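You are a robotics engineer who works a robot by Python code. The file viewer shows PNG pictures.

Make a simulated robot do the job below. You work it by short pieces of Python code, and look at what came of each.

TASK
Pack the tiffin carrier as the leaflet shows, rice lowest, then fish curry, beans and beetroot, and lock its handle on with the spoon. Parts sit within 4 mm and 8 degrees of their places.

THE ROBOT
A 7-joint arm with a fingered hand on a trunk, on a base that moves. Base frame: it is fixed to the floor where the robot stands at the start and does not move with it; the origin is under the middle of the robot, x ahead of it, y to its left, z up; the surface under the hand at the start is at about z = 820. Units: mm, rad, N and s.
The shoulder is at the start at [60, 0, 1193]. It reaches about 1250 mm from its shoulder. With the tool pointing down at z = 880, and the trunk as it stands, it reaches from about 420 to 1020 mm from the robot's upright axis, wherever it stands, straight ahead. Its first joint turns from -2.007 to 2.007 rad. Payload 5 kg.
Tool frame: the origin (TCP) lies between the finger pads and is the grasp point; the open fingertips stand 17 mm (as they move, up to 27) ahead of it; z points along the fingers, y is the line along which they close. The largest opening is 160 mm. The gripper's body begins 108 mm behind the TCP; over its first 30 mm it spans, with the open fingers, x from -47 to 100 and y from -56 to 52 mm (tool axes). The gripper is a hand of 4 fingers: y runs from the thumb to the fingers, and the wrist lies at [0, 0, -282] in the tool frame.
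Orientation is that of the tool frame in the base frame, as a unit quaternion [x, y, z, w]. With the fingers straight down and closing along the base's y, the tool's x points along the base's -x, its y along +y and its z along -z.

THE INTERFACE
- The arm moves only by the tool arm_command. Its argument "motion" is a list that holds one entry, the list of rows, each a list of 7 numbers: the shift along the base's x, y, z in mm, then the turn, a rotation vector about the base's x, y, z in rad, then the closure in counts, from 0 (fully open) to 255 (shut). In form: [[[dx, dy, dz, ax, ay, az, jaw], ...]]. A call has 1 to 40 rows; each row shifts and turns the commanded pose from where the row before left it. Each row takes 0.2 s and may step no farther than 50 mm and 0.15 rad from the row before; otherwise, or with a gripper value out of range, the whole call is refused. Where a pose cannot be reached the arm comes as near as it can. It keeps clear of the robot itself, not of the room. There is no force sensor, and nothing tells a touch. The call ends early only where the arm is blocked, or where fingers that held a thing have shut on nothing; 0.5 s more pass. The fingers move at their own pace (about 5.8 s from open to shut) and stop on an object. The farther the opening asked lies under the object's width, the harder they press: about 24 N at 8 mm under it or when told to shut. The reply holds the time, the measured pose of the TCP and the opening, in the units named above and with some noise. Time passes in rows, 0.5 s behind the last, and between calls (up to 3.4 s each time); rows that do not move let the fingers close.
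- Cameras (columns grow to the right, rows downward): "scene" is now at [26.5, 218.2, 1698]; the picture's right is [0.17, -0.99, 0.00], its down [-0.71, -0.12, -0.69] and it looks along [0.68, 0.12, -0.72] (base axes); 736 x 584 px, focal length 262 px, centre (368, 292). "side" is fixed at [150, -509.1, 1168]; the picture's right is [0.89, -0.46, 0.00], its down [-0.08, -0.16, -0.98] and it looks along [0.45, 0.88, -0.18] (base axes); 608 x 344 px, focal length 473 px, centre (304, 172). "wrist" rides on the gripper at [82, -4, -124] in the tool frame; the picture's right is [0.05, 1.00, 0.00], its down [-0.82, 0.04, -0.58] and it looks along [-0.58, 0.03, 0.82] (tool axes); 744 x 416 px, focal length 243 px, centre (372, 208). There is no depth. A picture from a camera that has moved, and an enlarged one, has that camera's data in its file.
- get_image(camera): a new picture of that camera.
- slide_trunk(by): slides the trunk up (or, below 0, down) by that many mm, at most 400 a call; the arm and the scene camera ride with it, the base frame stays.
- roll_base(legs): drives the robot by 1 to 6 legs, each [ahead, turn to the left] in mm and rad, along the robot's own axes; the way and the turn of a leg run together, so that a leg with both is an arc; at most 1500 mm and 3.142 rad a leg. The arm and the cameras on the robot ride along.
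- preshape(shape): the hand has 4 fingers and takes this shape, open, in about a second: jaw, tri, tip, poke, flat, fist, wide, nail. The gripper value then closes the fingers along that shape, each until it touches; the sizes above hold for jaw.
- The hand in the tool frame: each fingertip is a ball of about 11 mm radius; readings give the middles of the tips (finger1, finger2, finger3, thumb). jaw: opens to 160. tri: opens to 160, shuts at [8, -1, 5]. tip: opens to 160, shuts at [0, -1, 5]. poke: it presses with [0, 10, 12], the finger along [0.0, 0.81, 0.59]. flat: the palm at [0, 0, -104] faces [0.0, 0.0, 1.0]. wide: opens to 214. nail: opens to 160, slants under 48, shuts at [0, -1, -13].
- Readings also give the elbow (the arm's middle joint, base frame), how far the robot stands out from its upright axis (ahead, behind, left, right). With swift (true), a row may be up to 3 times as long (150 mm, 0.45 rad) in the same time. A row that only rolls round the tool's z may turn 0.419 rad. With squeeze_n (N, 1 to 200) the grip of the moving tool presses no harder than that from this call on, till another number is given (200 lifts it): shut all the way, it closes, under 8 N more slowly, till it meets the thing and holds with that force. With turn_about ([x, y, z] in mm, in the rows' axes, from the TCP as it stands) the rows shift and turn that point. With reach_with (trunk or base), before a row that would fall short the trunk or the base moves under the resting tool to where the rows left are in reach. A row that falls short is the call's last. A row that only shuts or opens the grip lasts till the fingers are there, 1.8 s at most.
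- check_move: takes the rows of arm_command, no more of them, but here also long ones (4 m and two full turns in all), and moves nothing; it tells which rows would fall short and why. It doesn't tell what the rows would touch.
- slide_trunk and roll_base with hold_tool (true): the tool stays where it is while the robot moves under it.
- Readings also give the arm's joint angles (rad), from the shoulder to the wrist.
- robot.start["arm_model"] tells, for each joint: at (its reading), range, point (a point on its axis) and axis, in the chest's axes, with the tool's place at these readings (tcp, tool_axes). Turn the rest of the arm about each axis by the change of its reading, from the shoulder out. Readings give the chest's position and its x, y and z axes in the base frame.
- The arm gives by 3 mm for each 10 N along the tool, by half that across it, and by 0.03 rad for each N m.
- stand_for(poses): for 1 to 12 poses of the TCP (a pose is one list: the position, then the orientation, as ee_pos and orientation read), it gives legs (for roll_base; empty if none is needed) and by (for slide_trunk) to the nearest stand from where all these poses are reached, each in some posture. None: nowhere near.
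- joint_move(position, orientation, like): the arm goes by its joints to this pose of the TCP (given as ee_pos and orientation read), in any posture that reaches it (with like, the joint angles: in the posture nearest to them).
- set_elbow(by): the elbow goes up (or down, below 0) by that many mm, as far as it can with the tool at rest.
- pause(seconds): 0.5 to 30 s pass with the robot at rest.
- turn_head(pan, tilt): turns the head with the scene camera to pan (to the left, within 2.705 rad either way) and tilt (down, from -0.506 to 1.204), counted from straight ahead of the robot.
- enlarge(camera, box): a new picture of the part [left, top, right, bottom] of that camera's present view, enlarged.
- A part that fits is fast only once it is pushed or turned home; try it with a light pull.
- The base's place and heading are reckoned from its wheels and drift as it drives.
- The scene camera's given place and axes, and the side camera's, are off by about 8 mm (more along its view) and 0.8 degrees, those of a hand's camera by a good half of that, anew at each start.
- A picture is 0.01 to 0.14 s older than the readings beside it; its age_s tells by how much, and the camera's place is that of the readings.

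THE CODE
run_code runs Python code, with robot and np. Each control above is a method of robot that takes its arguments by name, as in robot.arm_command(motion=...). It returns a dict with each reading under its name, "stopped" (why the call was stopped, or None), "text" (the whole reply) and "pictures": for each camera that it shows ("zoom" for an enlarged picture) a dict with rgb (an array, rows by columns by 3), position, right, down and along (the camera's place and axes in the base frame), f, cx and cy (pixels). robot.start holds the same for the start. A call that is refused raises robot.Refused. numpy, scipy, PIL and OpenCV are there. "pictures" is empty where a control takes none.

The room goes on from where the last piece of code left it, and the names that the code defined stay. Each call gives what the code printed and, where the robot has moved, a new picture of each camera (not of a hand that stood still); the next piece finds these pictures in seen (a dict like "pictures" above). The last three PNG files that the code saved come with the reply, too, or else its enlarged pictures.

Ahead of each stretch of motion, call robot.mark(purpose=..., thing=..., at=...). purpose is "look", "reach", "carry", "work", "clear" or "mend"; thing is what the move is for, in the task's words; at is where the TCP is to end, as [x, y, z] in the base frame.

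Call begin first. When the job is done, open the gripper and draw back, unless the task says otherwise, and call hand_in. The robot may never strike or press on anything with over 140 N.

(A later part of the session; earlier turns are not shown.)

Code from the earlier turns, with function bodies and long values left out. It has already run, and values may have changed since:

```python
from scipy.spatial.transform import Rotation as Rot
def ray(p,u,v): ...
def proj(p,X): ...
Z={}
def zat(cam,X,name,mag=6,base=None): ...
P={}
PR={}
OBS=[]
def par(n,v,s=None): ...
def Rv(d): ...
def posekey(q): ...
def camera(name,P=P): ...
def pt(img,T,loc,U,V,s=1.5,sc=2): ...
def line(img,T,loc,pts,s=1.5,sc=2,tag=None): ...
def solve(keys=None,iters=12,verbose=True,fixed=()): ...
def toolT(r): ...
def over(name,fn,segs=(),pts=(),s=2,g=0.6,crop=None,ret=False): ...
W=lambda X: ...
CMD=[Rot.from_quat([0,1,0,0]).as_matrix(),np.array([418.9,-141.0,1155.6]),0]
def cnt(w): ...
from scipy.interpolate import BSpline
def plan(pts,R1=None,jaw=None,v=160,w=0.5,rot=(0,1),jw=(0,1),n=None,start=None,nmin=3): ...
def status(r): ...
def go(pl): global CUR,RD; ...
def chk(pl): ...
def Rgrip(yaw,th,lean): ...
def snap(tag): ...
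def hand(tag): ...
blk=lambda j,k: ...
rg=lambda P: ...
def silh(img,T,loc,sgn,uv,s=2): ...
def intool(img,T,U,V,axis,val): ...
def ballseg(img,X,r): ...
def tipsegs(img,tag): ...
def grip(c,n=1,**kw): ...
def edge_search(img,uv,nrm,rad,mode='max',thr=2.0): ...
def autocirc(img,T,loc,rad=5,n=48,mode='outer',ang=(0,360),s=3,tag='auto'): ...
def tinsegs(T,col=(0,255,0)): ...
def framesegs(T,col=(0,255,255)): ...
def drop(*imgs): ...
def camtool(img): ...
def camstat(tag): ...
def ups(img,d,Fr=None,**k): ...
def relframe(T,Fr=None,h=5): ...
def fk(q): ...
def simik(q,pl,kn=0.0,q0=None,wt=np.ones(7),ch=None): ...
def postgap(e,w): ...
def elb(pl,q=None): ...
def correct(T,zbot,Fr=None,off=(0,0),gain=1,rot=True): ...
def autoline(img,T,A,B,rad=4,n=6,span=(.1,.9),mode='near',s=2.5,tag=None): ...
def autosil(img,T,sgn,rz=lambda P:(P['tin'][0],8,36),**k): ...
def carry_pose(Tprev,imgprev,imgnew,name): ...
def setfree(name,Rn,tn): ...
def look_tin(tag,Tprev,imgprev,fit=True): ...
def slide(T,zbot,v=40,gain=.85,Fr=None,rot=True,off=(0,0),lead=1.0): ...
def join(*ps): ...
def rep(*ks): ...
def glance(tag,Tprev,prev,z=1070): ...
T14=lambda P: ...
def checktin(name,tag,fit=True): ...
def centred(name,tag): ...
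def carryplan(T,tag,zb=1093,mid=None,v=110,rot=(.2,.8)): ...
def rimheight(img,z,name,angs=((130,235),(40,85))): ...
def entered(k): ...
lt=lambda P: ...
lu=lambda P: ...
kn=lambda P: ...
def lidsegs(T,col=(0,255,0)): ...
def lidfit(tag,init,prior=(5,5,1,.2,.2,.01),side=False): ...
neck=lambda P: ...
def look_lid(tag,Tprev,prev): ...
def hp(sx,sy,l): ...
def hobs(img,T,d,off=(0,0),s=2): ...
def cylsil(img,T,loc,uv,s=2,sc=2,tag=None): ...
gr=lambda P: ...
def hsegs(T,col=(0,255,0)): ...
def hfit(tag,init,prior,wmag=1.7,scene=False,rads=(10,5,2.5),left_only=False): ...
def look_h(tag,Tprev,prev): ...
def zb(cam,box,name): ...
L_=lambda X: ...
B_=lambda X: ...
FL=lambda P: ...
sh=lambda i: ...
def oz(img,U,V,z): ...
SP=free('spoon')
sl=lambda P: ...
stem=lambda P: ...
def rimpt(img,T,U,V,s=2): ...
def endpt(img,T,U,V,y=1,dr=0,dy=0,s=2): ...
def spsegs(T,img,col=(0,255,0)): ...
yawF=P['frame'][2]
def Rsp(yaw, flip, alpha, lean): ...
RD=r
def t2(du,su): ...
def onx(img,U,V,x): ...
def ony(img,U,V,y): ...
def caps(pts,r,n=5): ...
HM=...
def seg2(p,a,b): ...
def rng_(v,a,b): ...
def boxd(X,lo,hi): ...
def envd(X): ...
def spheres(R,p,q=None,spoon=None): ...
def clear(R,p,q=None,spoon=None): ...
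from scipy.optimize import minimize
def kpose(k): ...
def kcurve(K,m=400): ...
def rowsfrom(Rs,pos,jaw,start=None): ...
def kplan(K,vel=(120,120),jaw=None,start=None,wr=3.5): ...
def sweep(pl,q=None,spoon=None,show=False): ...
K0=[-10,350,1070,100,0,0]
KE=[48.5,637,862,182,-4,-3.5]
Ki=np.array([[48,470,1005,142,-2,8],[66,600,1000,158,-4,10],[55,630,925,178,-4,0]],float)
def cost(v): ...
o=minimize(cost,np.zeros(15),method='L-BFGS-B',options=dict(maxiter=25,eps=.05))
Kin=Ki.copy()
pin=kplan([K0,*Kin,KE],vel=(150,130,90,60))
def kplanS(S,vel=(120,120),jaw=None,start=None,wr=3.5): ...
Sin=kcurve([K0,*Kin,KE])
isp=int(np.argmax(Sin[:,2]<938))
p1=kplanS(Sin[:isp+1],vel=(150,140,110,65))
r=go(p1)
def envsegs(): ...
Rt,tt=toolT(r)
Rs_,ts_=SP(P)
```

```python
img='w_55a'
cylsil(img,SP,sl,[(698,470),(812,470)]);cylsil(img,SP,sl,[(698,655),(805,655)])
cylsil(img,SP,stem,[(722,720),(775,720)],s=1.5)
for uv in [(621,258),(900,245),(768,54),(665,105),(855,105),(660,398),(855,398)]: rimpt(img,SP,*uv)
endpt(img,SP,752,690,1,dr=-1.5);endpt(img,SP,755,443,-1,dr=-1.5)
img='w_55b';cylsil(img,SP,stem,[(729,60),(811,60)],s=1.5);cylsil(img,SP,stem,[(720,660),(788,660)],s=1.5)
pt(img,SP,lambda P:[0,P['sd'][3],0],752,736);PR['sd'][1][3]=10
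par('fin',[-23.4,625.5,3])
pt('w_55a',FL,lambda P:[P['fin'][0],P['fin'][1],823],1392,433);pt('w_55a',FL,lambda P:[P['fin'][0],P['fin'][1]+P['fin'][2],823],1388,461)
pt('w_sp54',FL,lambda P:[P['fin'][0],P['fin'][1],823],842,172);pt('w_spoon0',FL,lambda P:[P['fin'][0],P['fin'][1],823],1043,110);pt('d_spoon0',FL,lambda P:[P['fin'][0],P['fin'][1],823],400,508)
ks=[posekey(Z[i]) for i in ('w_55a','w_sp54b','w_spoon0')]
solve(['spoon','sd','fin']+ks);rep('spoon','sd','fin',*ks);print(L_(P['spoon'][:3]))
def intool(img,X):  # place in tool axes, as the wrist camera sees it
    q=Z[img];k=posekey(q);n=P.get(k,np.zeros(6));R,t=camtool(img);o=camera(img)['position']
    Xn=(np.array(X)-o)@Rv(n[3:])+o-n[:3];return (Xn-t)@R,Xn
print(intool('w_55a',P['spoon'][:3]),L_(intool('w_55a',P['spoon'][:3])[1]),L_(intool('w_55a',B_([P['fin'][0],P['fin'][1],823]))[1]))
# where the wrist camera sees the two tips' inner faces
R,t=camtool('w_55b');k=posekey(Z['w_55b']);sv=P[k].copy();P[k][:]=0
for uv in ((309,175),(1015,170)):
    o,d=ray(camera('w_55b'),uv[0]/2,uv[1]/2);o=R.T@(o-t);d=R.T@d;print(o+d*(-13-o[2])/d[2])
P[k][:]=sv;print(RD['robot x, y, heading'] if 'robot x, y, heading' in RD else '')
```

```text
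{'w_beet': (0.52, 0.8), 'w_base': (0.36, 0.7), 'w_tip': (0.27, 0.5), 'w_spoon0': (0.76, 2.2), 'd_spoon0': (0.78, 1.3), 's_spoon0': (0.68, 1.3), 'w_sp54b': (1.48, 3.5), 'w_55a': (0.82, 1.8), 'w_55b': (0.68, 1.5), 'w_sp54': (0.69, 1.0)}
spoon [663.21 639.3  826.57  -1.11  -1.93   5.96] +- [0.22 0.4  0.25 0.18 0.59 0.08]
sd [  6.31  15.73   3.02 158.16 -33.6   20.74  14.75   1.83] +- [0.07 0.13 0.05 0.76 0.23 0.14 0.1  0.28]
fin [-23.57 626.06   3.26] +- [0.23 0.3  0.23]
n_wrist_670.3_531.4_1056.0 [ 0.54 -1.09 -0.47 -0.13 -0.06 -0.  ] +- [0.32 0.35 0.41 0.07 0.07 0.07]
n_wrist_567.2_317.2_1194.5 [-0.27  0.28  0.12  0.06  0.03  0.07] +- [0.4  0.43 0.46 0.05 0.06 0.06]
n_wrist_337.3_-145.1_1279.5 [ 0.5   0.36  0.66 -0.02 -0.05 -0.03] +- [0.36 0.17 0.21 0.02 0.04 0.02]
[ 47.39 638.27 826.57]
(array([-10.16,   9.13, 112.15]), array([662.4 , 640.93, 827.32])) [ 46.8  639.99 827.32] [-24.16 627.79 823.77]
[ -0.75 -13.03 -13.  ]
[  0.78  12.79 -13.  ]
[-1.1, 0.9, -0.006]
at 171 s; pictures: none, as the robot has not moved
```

```python
ks_=Sin[isp].copy()
Rg=Rsp(yawF,181.5,-4,-3);pg=L_(B_([46.8,639.8,827.3])-Rg@[0,0.2,-5.5]);print(pg)
KG=[pg[0]+.4,pg[1],821.2,181.5,-4,-3]
p2=kplan([ks_,[47.5,633,893,179,-4,-.8],[KG[0],KG[1],850,181.5,-4,-3],KG],vel=(75,70,55,25));sweep(p2)
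r=go(p2);snap('56')
Rt,tt=toolT(r)
zat('side',tt+[-35,0,20],'d_56',mag=6);zat('wrist',tt+[-10,0,0],'w_56',mag=2.2);zat('scene',tt+[-20,-40,260],'s_56',mag=4)
over('d_56','z1.png',envsegs()[2:]+spsegs(SP,'d_56'),g=.55);over('w_56','z2.png',spsegs(SP,'w_56'),g=.55);over('s_56','z3.png',envsegs()[3:4],g=.6)
```

```text
[ 46.71 640.19 821.81]
n 13 {'wall': (19.2, 'th', 11), 'leaf': (30.6, 'fore', 13), 'fin': (6.4, 'f1', 11), 'shelf': (311.9, 'fore', 0), 'tiffin': (206.4, 'fore', 13)} q [-0.38  1.41  1.01  1.   -1.03  1.17 -2.08]
t 174.0 stopped None pos [662.1 641.7 822.1] err [-0.58  0.54  0.9 ] rot err deg [-0.01 -0.21 -0.03] w 25.6
 tips [[29.8, 125.6, -15.1], [0.6, 23.8, -12.1], [-30.3, 124.4, -15.5], [0.0, -26.3, -14.2]] q [-0.384, 1.408, 1.005, 1.005, -1.023, 1.162, -2.073] elbow [504.9, 219.5, 1252.9] chest [-0.2, 0.9, 1191.0]
at 174 s; pictures: scene, wrist, side, z1.png, z2.png, z3.png
```

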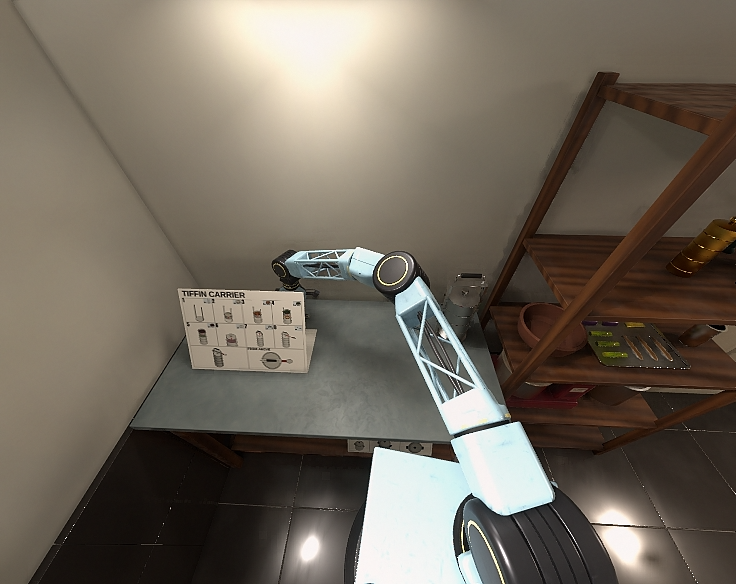

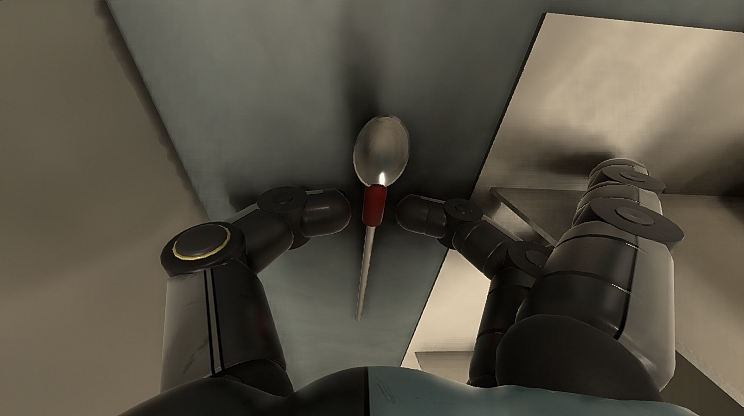

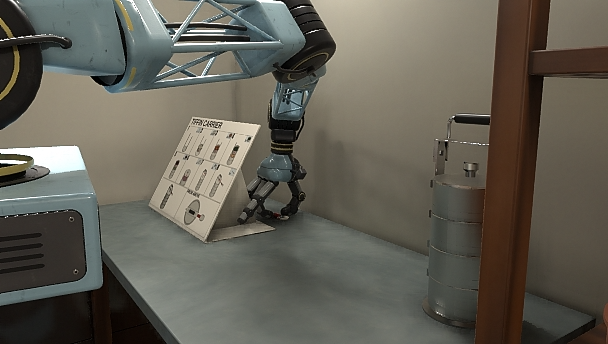

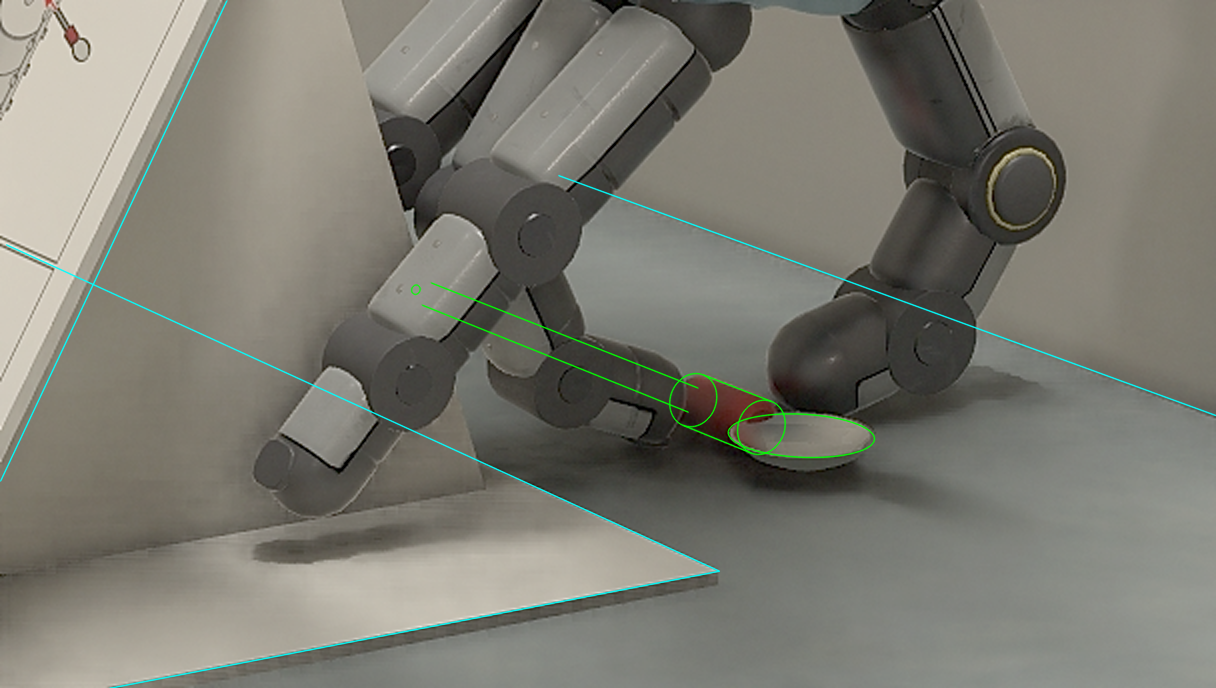

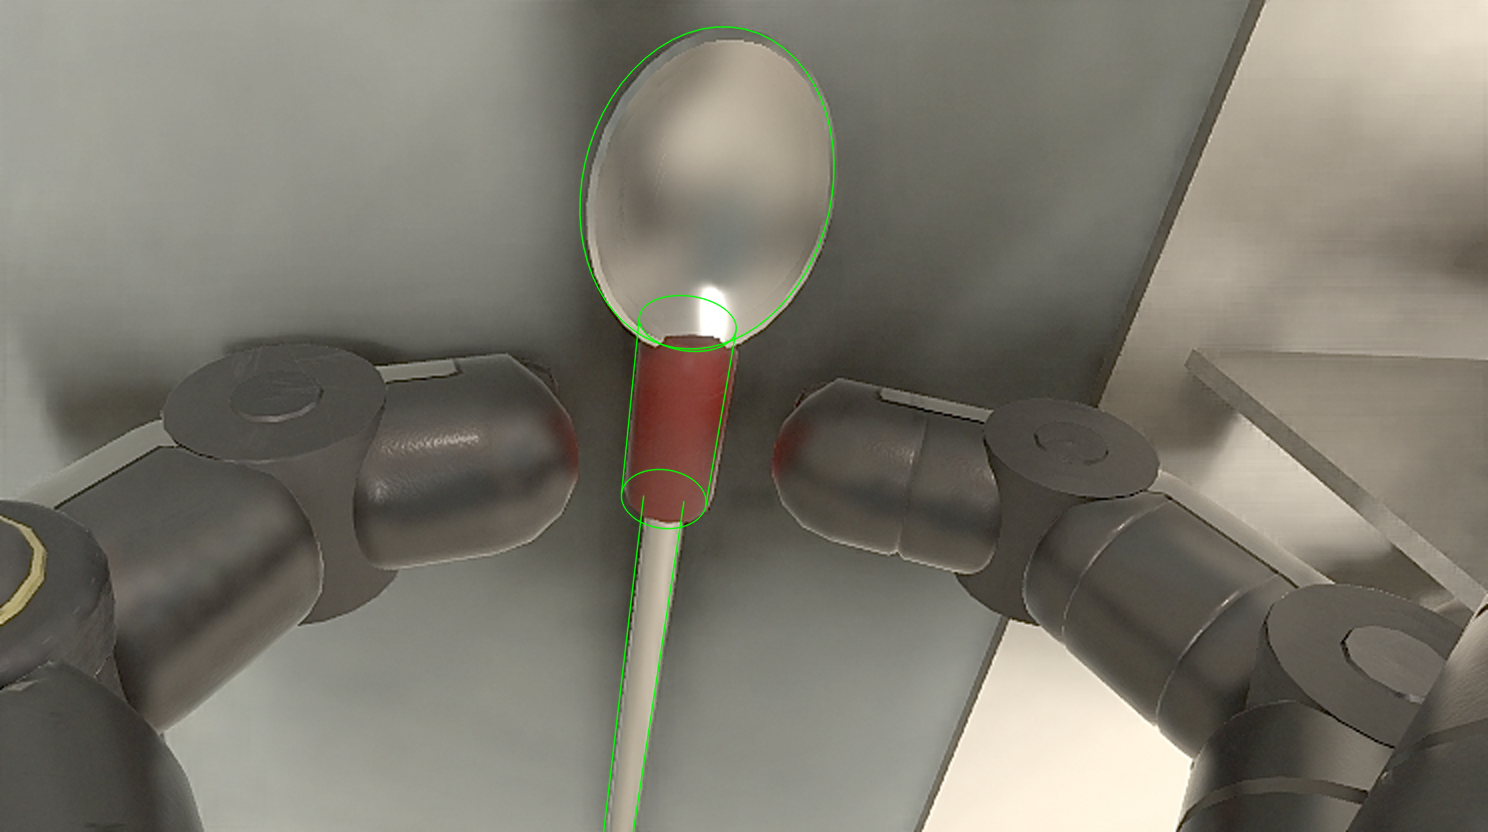

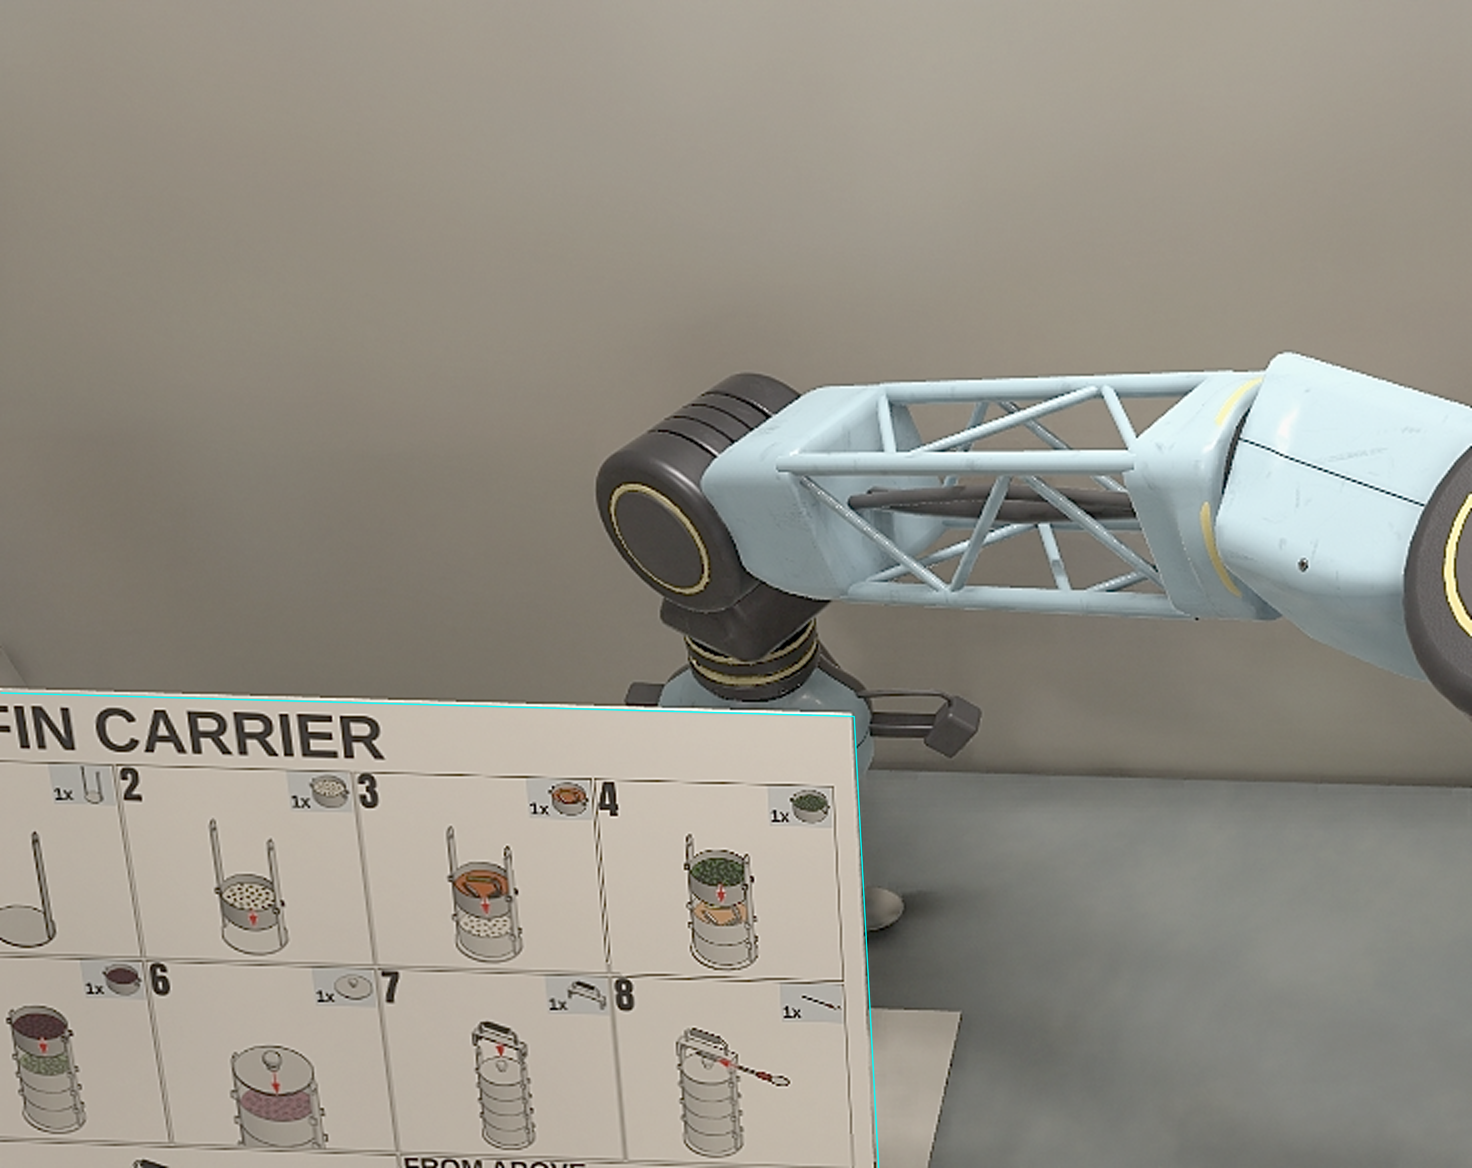

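```python
img='w_56'
def autorim(img,T,rad=5,n=20,ang=(125,415),s=2,mode='max'):
    OBS[:]=[o for o in OBS if not(o['img']==img and o.get('tag')=='rim')]
    R,t=T(P);d=P['sd'];cm=camera(img);a=np.radians(np.linspace(*ang,n))
    E=lambda a,P=P:np.column_stack([P['sd'][6]*np.cos(a),P['sd'][4]+P['sd'][5]*np.sin(a),a*0+P['sd'][7]])
    for a_ in a:
        uv=proj(cm,E(np.array([a_,a_+.01]))@R.T+t);tn=uv[1]-uv[0];nr=np.array([tn[1],-tn[0]])/np.linalg.norm(tn)
        if nr@(uv[0]-proj(cm,R@[0,d[4],d[7]]+t))<0: nr=-nr
        e=edge_search(img,uv[:1],nr[None],rad,mode)
        if len(e): line(img,T,lambda P,a_=a_:tuple(E(np.array([a_-.01,a_+.01]),P)),e,s=s,sc=1,tag='rim')
cylsil(img,SP,sl,[(638,370),(737,372)]);cylsil(img,SP,stem,[(640,550),(680,550)]);cylsil(img,SP,stem,[(607,810),(637,810)])
pt(img,FL,lambda P:[P['fin'][0],P['fin'][1],823],1194,348);pt(img,FL,lambda P:[P['fin'][0],P['fin'][1]+P['fin'][2],823],1186,367)
for rad in (8,3): autorim(img,SP,rad);solve([posekey(Z[img])])
solve(['spoon','sd','fin',posekey(Z[img])]+ks,verbose=3);rep('spoon','sd',posekey(Z[img]))
print('sleeve in tool',intool(img,P['spoon'][:3])[0],'table under it',intool(img,np.r_[P['spoon'][:2],820.4])[0])
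zat('side',tt+[0,0,8],'d_56b',mag=12);over('d_56b','z1.png',tipsegs('d_56b','56'),g=.45);over(img,'z2.png',spsegs(SP,img),g=.55)
```

```text
{'w_56': (1.82, 4.1)}
{'w_56': (1.39, 3.1)}
{'w_55b': (0.68, 1.6), 'w_sp54': (0.9, 1.2), 'w_56': (1.13, 2.9)}
spoon [663.29 639.42 826.52  -1.12  -2.31   5.96] +- [0.19 0.36 0.23 0.18 0.5  0.06]
sd [  6.34  15.74   3.02 158.36 -33.48  20.78  14.63   1.73] +- [0.07 0.13 0.05 0.72 0.23 0.12 0.07 0.28]
n_wrist_686.5_553.8_939.9 [ 0.57 -0.34 -0.19  0.   -0.02 -0.05] +- [0.26 0.28 0.3  0.08 0.07 0.07]
sleeve in tool [ 1.49  0.31 -4.38] table under it [1.92 0.03 1.72]
at 174 s; pictures: z1.png, z2.png
```

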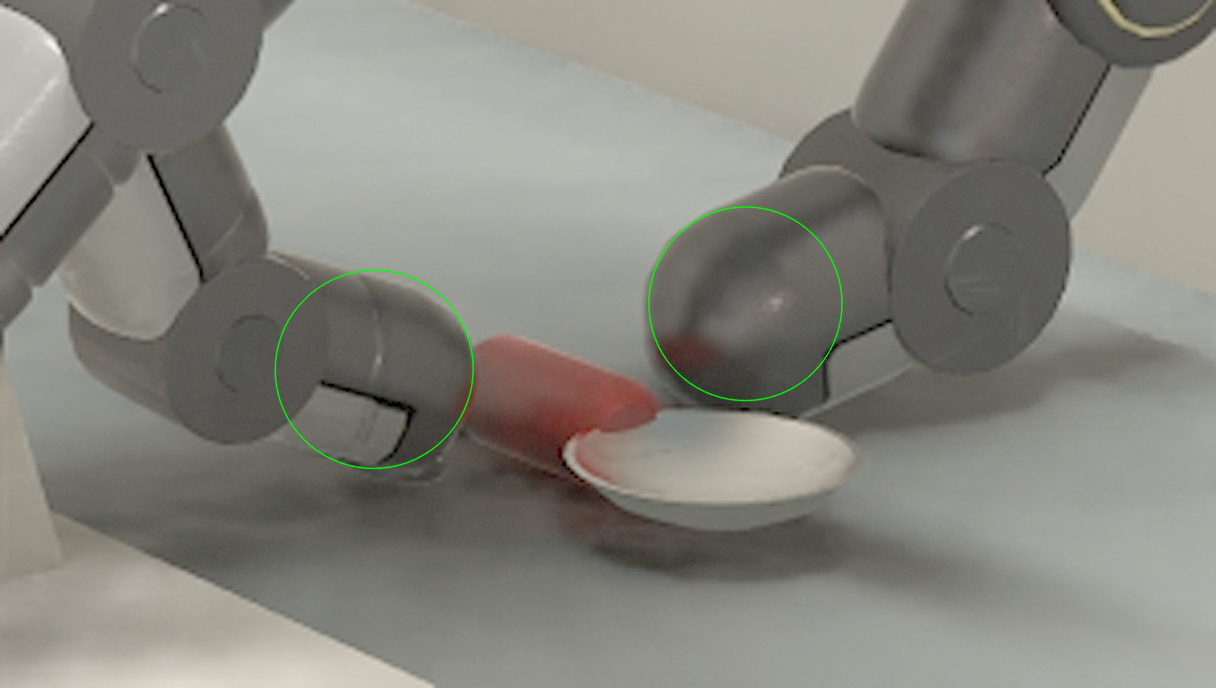

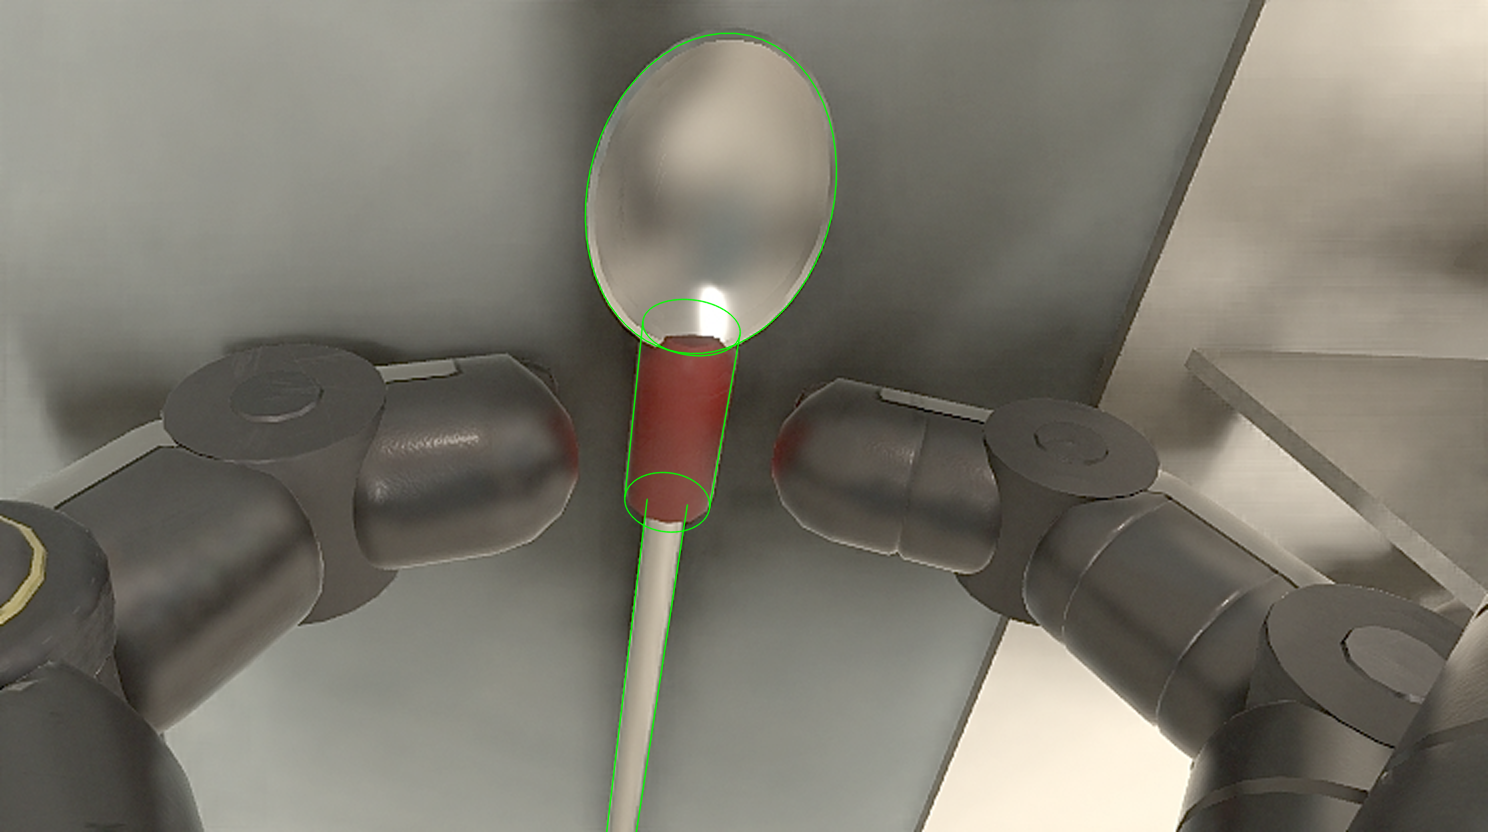

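```python
KG2=[KG[0],KG[1]-1.5,818.8,181.0,-4,-2.3]
R_,p_=kpose(KG2);a=plan([p_],R_,n=2)
rows=np.vstack([a['rows'],[[0,0,0,0,0,0,255]]*2]);pl=dict(rows=rows,end=[R_,p_,255],kw=dict(squeeze_n=15))
r=go(pl);snap('57')
Rt,tt=toolT(r)
zat('side',tt+[0,0,8],'d_57',mag=12);zat('wrist',tt+[-3,15,0],'w_57',mag=1.8)
over('d_57','z1.png',spsegs(SP,'d_57'),g=.45);over('w_57','z2.png',spsegs(SP,'w_57'),g=.55)
```

```text
t 176.5 stopped None pos [660.9 639.8 821. ] err [-1.97  0.13  2.2 ] rot err deg [-0.09  0.47  0.06] w 4.7
 tips [[29.9, 115.4, -6.8], [-0.5, 11.6, -11.8], [-30.1, 109.9, -2.8], [0.2, -17.0, -13.8]] q [-0.38, 1.405, 1.002, 1.018, -1.023, 1.155, -2.058] elbow [505.9, 217.7, 1252.5] chest [-0.4, 0.7, 1191.0]
at 176 s; pictures: scene, wrist, side, z1.png, z2.png
```

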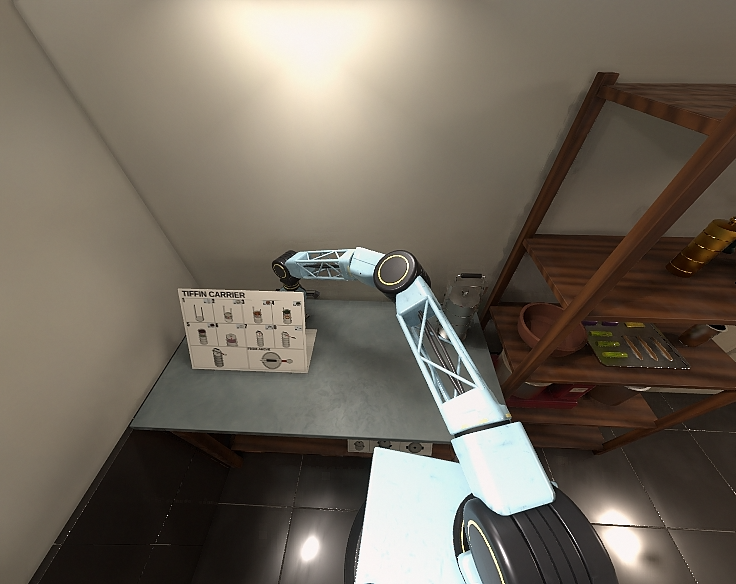

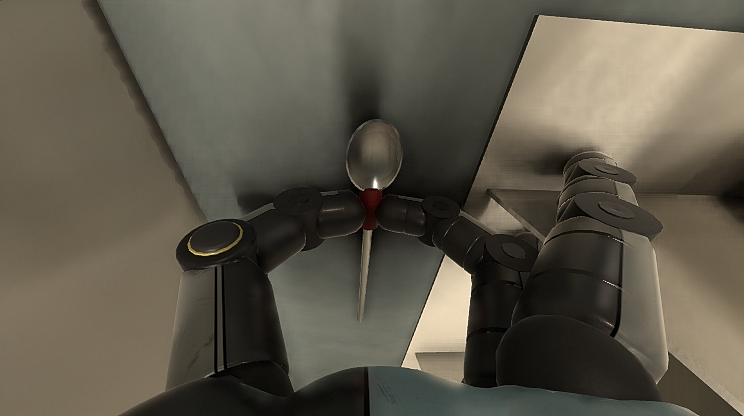

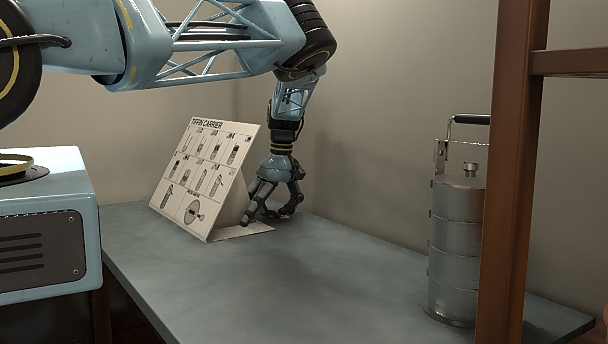

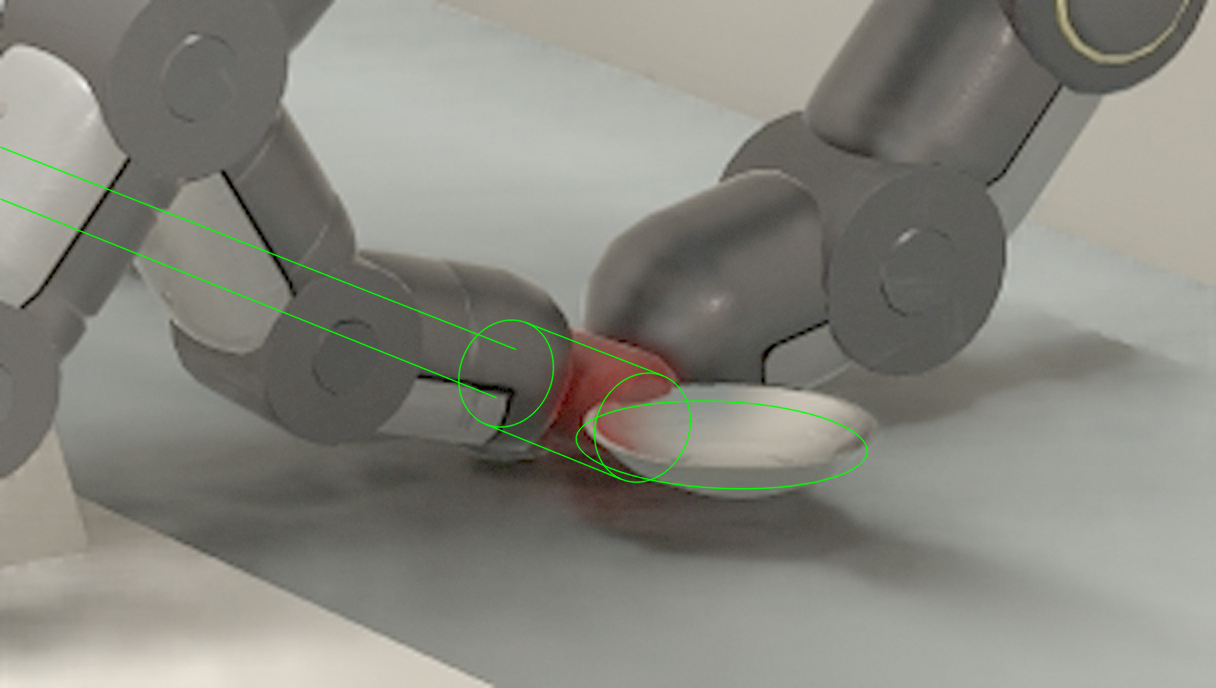

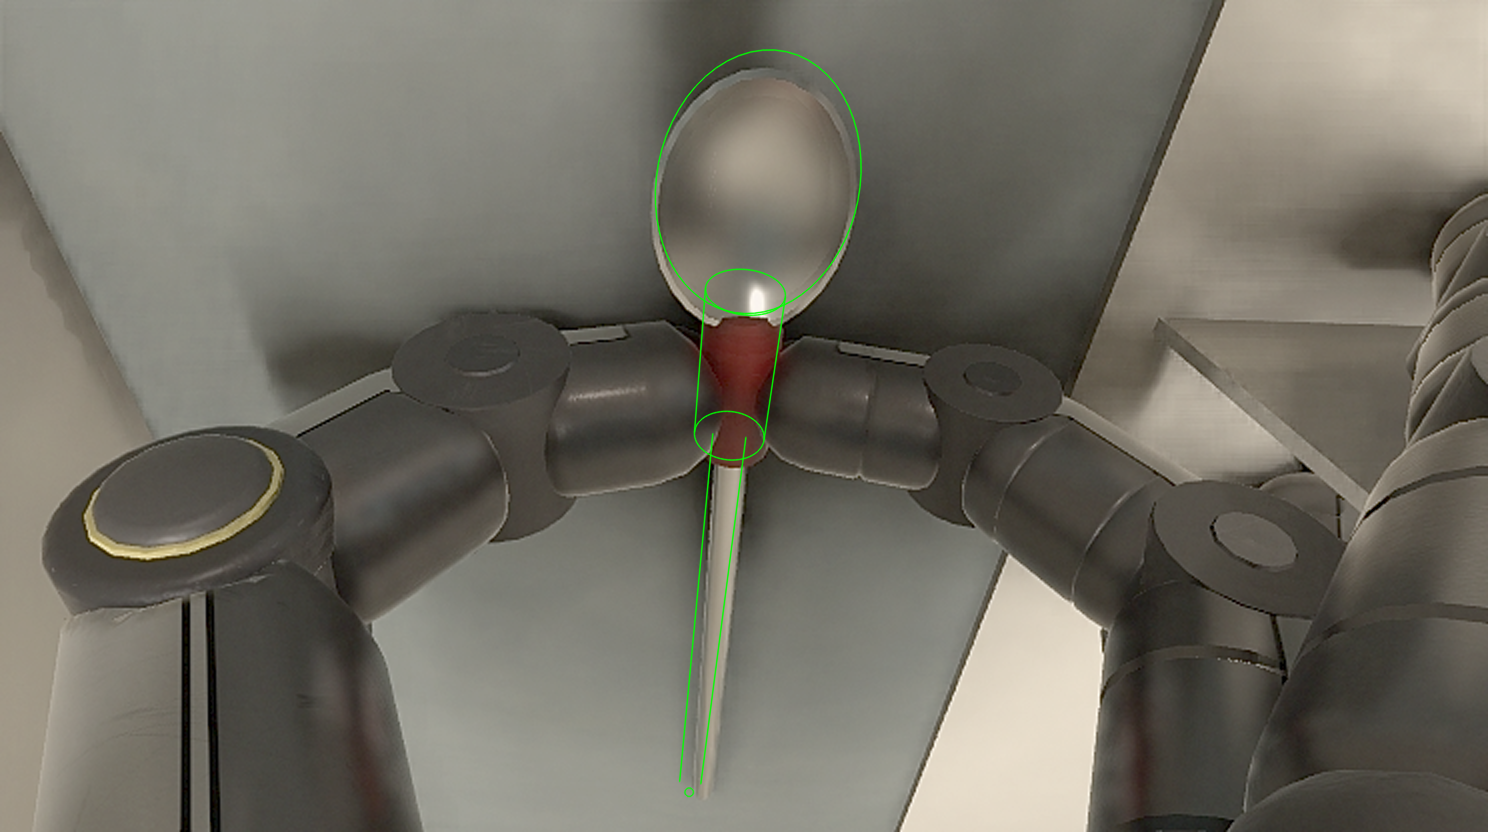

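```python
KL=[47.2,638,853,181,-4,-2.3]
R_,p_=kpose(KL);a=plan([p_],R_,n=5)
robot.mark(purpose='carry',thing='spoon',at=B_([0,235,1062]).tolist())
r=go(a);snap('58')
Rt,tt=toolT(r)
T58=carry_pose(SP,'W57','W58','sp58')
zat('side',tt+[-10,30,0],'d_58',mag=8);zat('wrist',tt+[-3,15,0],'w_58',mag=1.8)
over('d_58','z1.png',spsegs(T58,'d_58')+envsegs(),g=.45);over('w_58','z2.png',spsegs(T58,'w_58'),g=.55)
```

```text
t 177.9 stopped None pos [663.7 639.3 854.9] err [0.65 0.3  1.9 ] rot err deg [ 0.03 -0.09 -0.05] w 4.7
 tips [[30.1, 95.0, 4.4], [-0.5, 11.6, -11.8], [-29.8, 98.8, 4.1], [0.2, -17.0, -13.8]] q [-0.368, 1.368, 1.026, 1.038, -1.026, 1.182, -2.047] elbow [508.5, 212.9, 1270.2] chest [-0.1, 0.9, 1191.4]
at 178 s; pictures: scene, wrist, side, z1.png, z2.png
```

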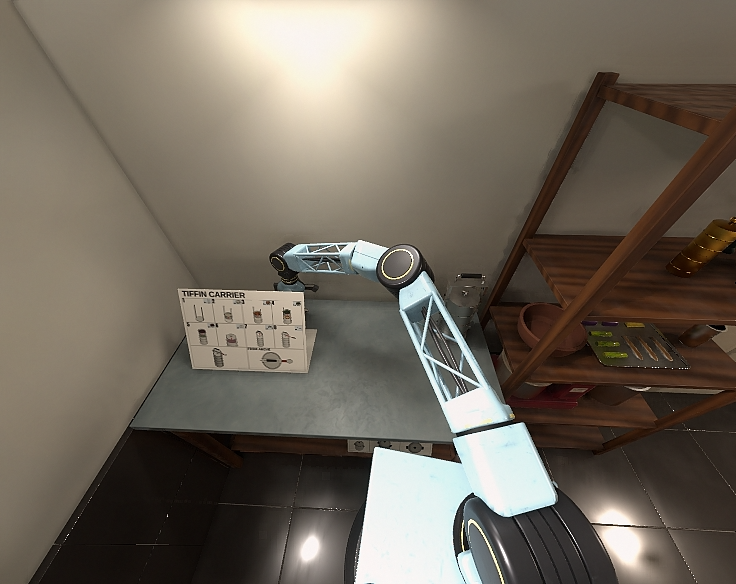

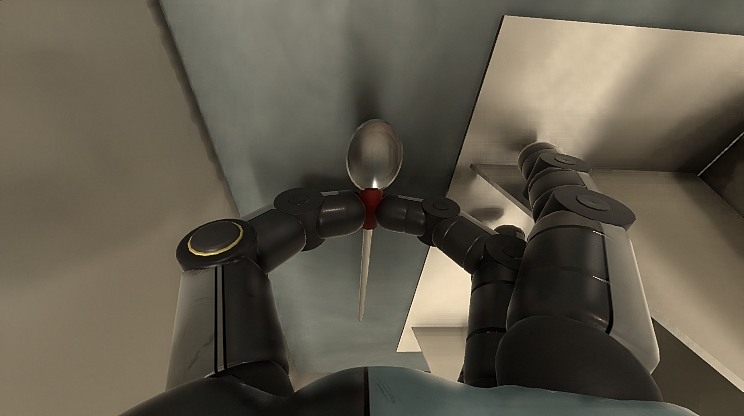

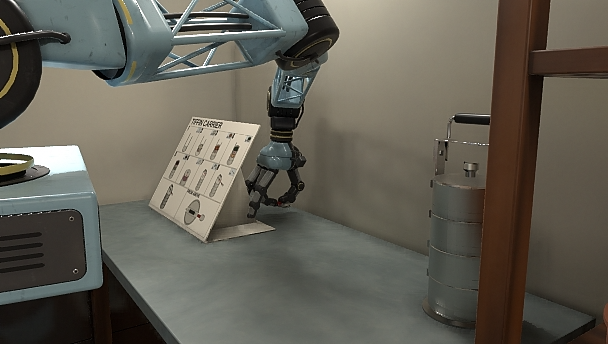

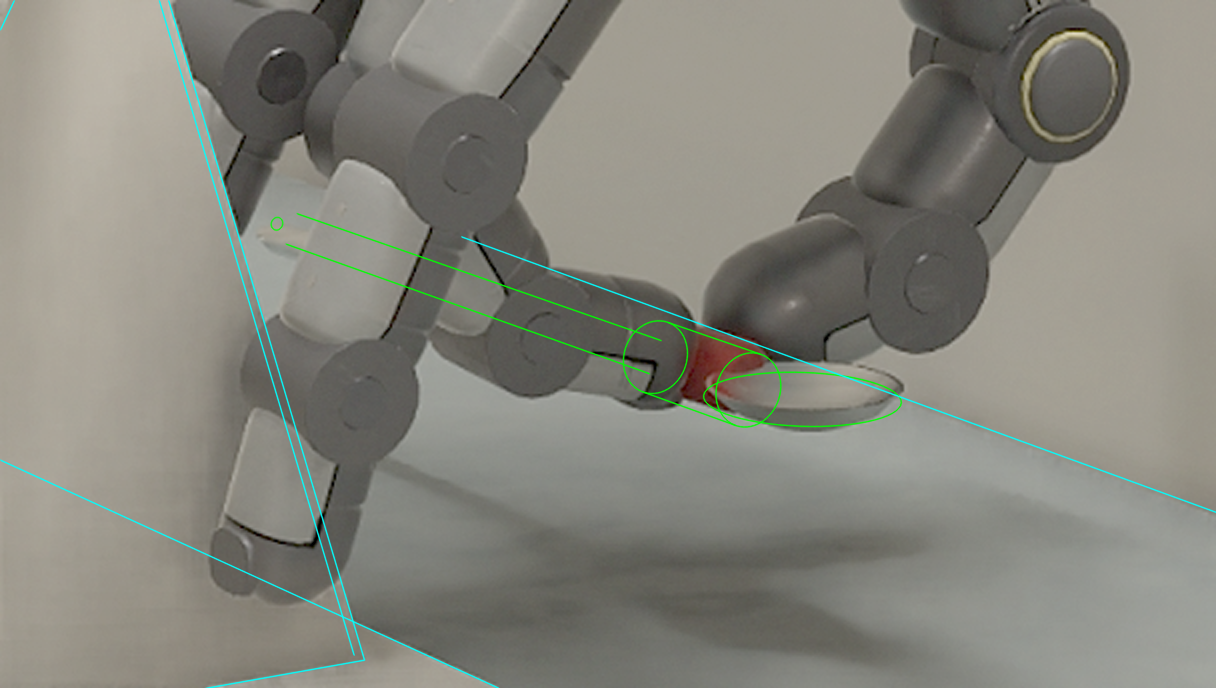

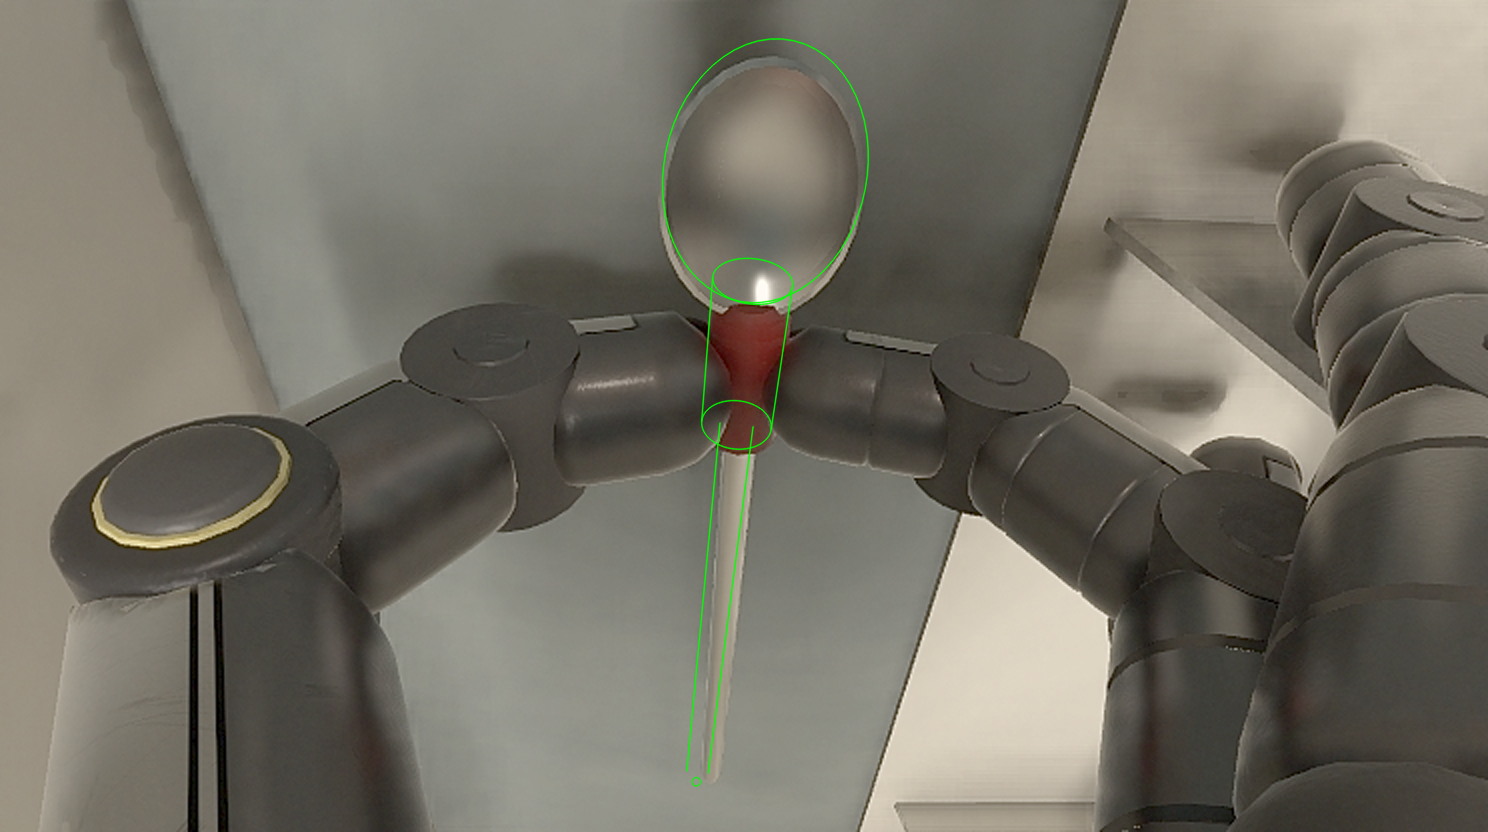

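```python
HM2=dict(HM);HM2['g1']=caps([(30,42,-108),(30,69,-59),(30,87,-21),(30,95,4.4)],12.5);HM2['g3']=caps([(-30,42,-108),(-30,70,-59),(-30,89,-21),(-30,98.8,4.1)],12.5)
HM2['f2']=caps([(0,42,-108),(0,58,-52),(0,35,-18)],12.5)+[[0,11.6,-11.8,11]];HM2['th']=caps([(0,-42,-108),(0,-63,-54),(0,-41,-20)],14.5)+[[0,-17,-13.8,13]]
HN=sum([[k]*len(v) for k,v in HM2.items()],[]);HS=np.array(sum(HM2.values(),[]),float)
SPN=np.array(caps([(1,0,-5),(-157,-4.5,9.5)],4,12)+[[35,1,-9,17],[45,1,-10,12]])
KP=[0,242,1062,-1.5,5.3,2.3]
Ko=np.array([[50,628,930,177,-4,1],[62,590,1012,170,-4,8],[50,450,1025,166,-2,6],[-50,370,1055,115,0,3],[-48,300,1064,48,3,2.3],[0,262,1062,2,5.3,2.3]],float)
def cost(v):
    K=Ko.copy();K[:5,:4]+=v.reshape(5,4);S=kcurve([KL,*K,KP],80);cst=0
    for k in S:
        X,r,N=spheres(*kpose(k),None,SPN);d=envd(X);cst+=sum(np.exp(-((d[e]-r).min()-m)/3) for e,m in(('wall',18),('leaf',20),('fin',12)))
    return cst+((v.reshape(5,4)/[12,20,15,8])**2).sum()
o=minimize(cost,np.zeros(20),method='L-BFGS-B',options=dict(maxiter=20,eps=.05));Kout=Ko.copy();Kout[:5,:4]+=o.x.reshape(5,4);print(Kout.round(1))
pout=kplan([KL,*Kout,KP],vel=(70,130,165,165,165,130));sweep(pout,spoon=SPN,show=True);print(len(pout['rows']))
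```

```text
[[  47.8  612.1  931.4  174.6   -4.     1. ]
 [  66.8  584.6  991.9  157.8   -4.     8. ]
 [  57.   432.  1008.7  164.7   -2.     6. ]
 [ -49.2  364.7 1054.1  115.8    0.     3. ]
 [ -50.7  299.9 1064.    47.9    3.     2.3]
 [   0.   262.  1062.     2.     5.3    2.3]]
Traceback (most recent call last):
  File "code97", line 13, in <module>
    pout=kplan([KL,*Kout,KP],vel=(70,130,165,165,165,130));sweep(pout,spoon=SPN,show=True);print(len(pout['rows']))
  File "code89", line 13, in kplan
    Rs,ps=zip(*[kpose(k) for k in Ks]);pl=rowsfrom(Rs,np.array(ps),jaw,start);pl['K']=Ks;return pl
                                          ~~~~~~~~^^^^^^^^^^^^^^^^^^^^^^^^^^^
  File "code89", line 7, in rowsfrom
    assert np.linalg.norm(rows[:,:3],axis=1).max()<49.5 and np.linalg.norm(rows[:,3:6],axis=1).max()<.148
           ^^^^^^^^^^^^^^^^^^^^^^^^^^^^^^^^^^^^^^^^^^^^^^^^^^^^^^^^^^^^^^^^^^^^^^^^^^^^^^^^^^^^^^^^^^^^^^
AssertionError
at 178 s; pictures: none, as the robot has not moved
```

```python
Kout=np.array([[48,618,931,175.5,-4,1],[65,590,998,162,-4,8],[55,432,1012,160,-2,6],[-49,364.7,1050,115.8,0,3],[-50,300,1064,47.9,3,2.3],[0,262,1062,2,5.3,2.3]])
pout=kplan([KL,*Kout,KP],vel=(80,150,195,195,195,170),wr=4.7);sweep(pout,spoon=SPN,show=True);print(len(pout['rows']));chk(pout)
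```

```text
0 [ 47. 638. 853.] {'wall': (26.5, 'th'), 'fin': (5.8, 'g1')}
1 [ 47. 637. 858.] {'wall': (26.6, 'th'), 'fin': (6.4, 'g1')}
2 [ 47. 634. 868.] {'wall': (26.8, 'th'), 'fin': (7.8, 'g1')}
3 [ 48. 630. 883.] {'wall': (27.1, 'th'), 'fin': (9.9, 'g1')}
4 [ 49. 626. 899.] {'wall': (27.2, 'th'), 'fin': (11.9, 'f1')}
5 [ 50. 621. 916.] {'wall': (27.1, 'th'), 'fin': (13.2, 'f1')}
6 [ 51. 615. 933.] {'wall': (26.8, 'th'), 'leaf': (39.2, 'f1'), 'fin': (14.2, 'f1')}
7 [ 54. 609. 950.] {'wall': (26.0, 'th'), 'leaf': (33.4, 'f1'), 'fin': (14.9, 'f1')}
8 [ 57. 603. 967.] {'wall': (24.6, 'th'), 'leaf': (29.3, 'f1'), 'fin': (14.9, 'f1')}
9 [ 60. 591. 982.] {'wall': (23.6, 'th'), 'leaf': (25.9, 'f1'), 'fin': (16.5, 'f3')}
10 [ 62. 569. 993.] {'wall': (23.6, 'th'), 'leaf': (22.4, 'f1'), 'fin': (14.6, 'f3')}
11 [  62.  543. 1001.] {'wall': (24.5, 'th'), 'leaf': (18.9, 'f1'), 'fin': (21.9, 'f3')}
12 [  60.  513. 1005.] {'wall': (26.0, 'th'), 'leaf': (21.0, 'f1')}
13 [  56.  483. 1008.] {'wall': (29.7, 'th'), 'leaf': (28.4, 'f3')}
14 [  49.  455. 1012.] {'wall': (34.8, 'spoon'), 'leaf': (24.6, 'f3')}
15 [  37.  433. 1018.] {'wall': (34.9, 'spoon'), 'leaf': (26.2, 'f3')}
16 [  23.  415. 1023.] {'wall': (35.3, 'spoon'), 'leaf': (28.4, 'f3')}
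17 [   8.  402. 1029.] {'wall': (36.7, 'spoon'), 'leaf': (29.6, 'f3')}
18 [  -7.  391. 1035.] {'wall': (38.7, 'spoon'), 'leaf': (30.6, 'f3')}
19 [ -20.  381. 1040.] {'wall': (39.3, 'spoon'), 'leaf': (33.5, 'f3')}
20 [ -31.  371. 1044.] {'wall': (39.0, 'spoon'), 'leaf': (38.3, 'f3')}
21 [ -38.  362. 1048.] {'wall': (38.6, 'spoon')}
22 [ -44.  353. 1051.] {'wall': (38.6, 'spoon')}
23 [ -47.  345. 1054.] {'wall': (39.5, 'spoon')}
24 [ -49.  337. 1056.] {}
25 [ -49.  329. 1058.] {}
26 [ -49.  322. 1059.] {}
27 [ -47.  314. 1061.] {}
28 [ -45.  307. 1062.] {}
29 [ -42.  299. 1062.] {}
30 [ -37.  292. 1063.] {}
31 [ -30.  286. 1063.] {}
32 [ -23.  279. 1063.] {}
33 [ -15.  272. 1063.] {'wall': (31.8, 'f3')}
34 [  -9.  265. 1062.] {'wall': (25.9, 'f3')}
35 [  -4.  258. 1062.] {'wall': (22.7, 'f3'), 'tiffin': (33.3, 'spoon')}
36 [  -1.  252. 1062.] {'wall': (20.3, 'f1'), 'tiffin': (26.3, 'spoon')}
37 [  -0.  246. 1062.] {'wall': (18.0, 'f1'), 'tiffin': (20.4, 'spoon')}
38 [  -0.  242. 1062.] {'wall': (17.4, 'f1'), 'tiffin': (17.0, 'spoon')}
n 38 {'wall': (17.4, 'f1', 38), 'leaf': (18.9, 'f1', 11), 'fin': (5.8, 'g1', 0), 'shelf': (145.3, 'fore', 18), 'tiffin': (17.0, 'spoon', 38)} q [-0.03  0.54  0.51  1.79 -0.46  0.91  0.67]
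38
38 every row is in reach
fingertips at the last pose, as now bent (base frame): [[759.0, 279.0, 1059.0], [678.0, 242.0, 1075.0], [768.0, 220.0, 1066.0], [650.0, 239.0, 1076.0]]
at 178 s; pictures: scene, wrist, side
```

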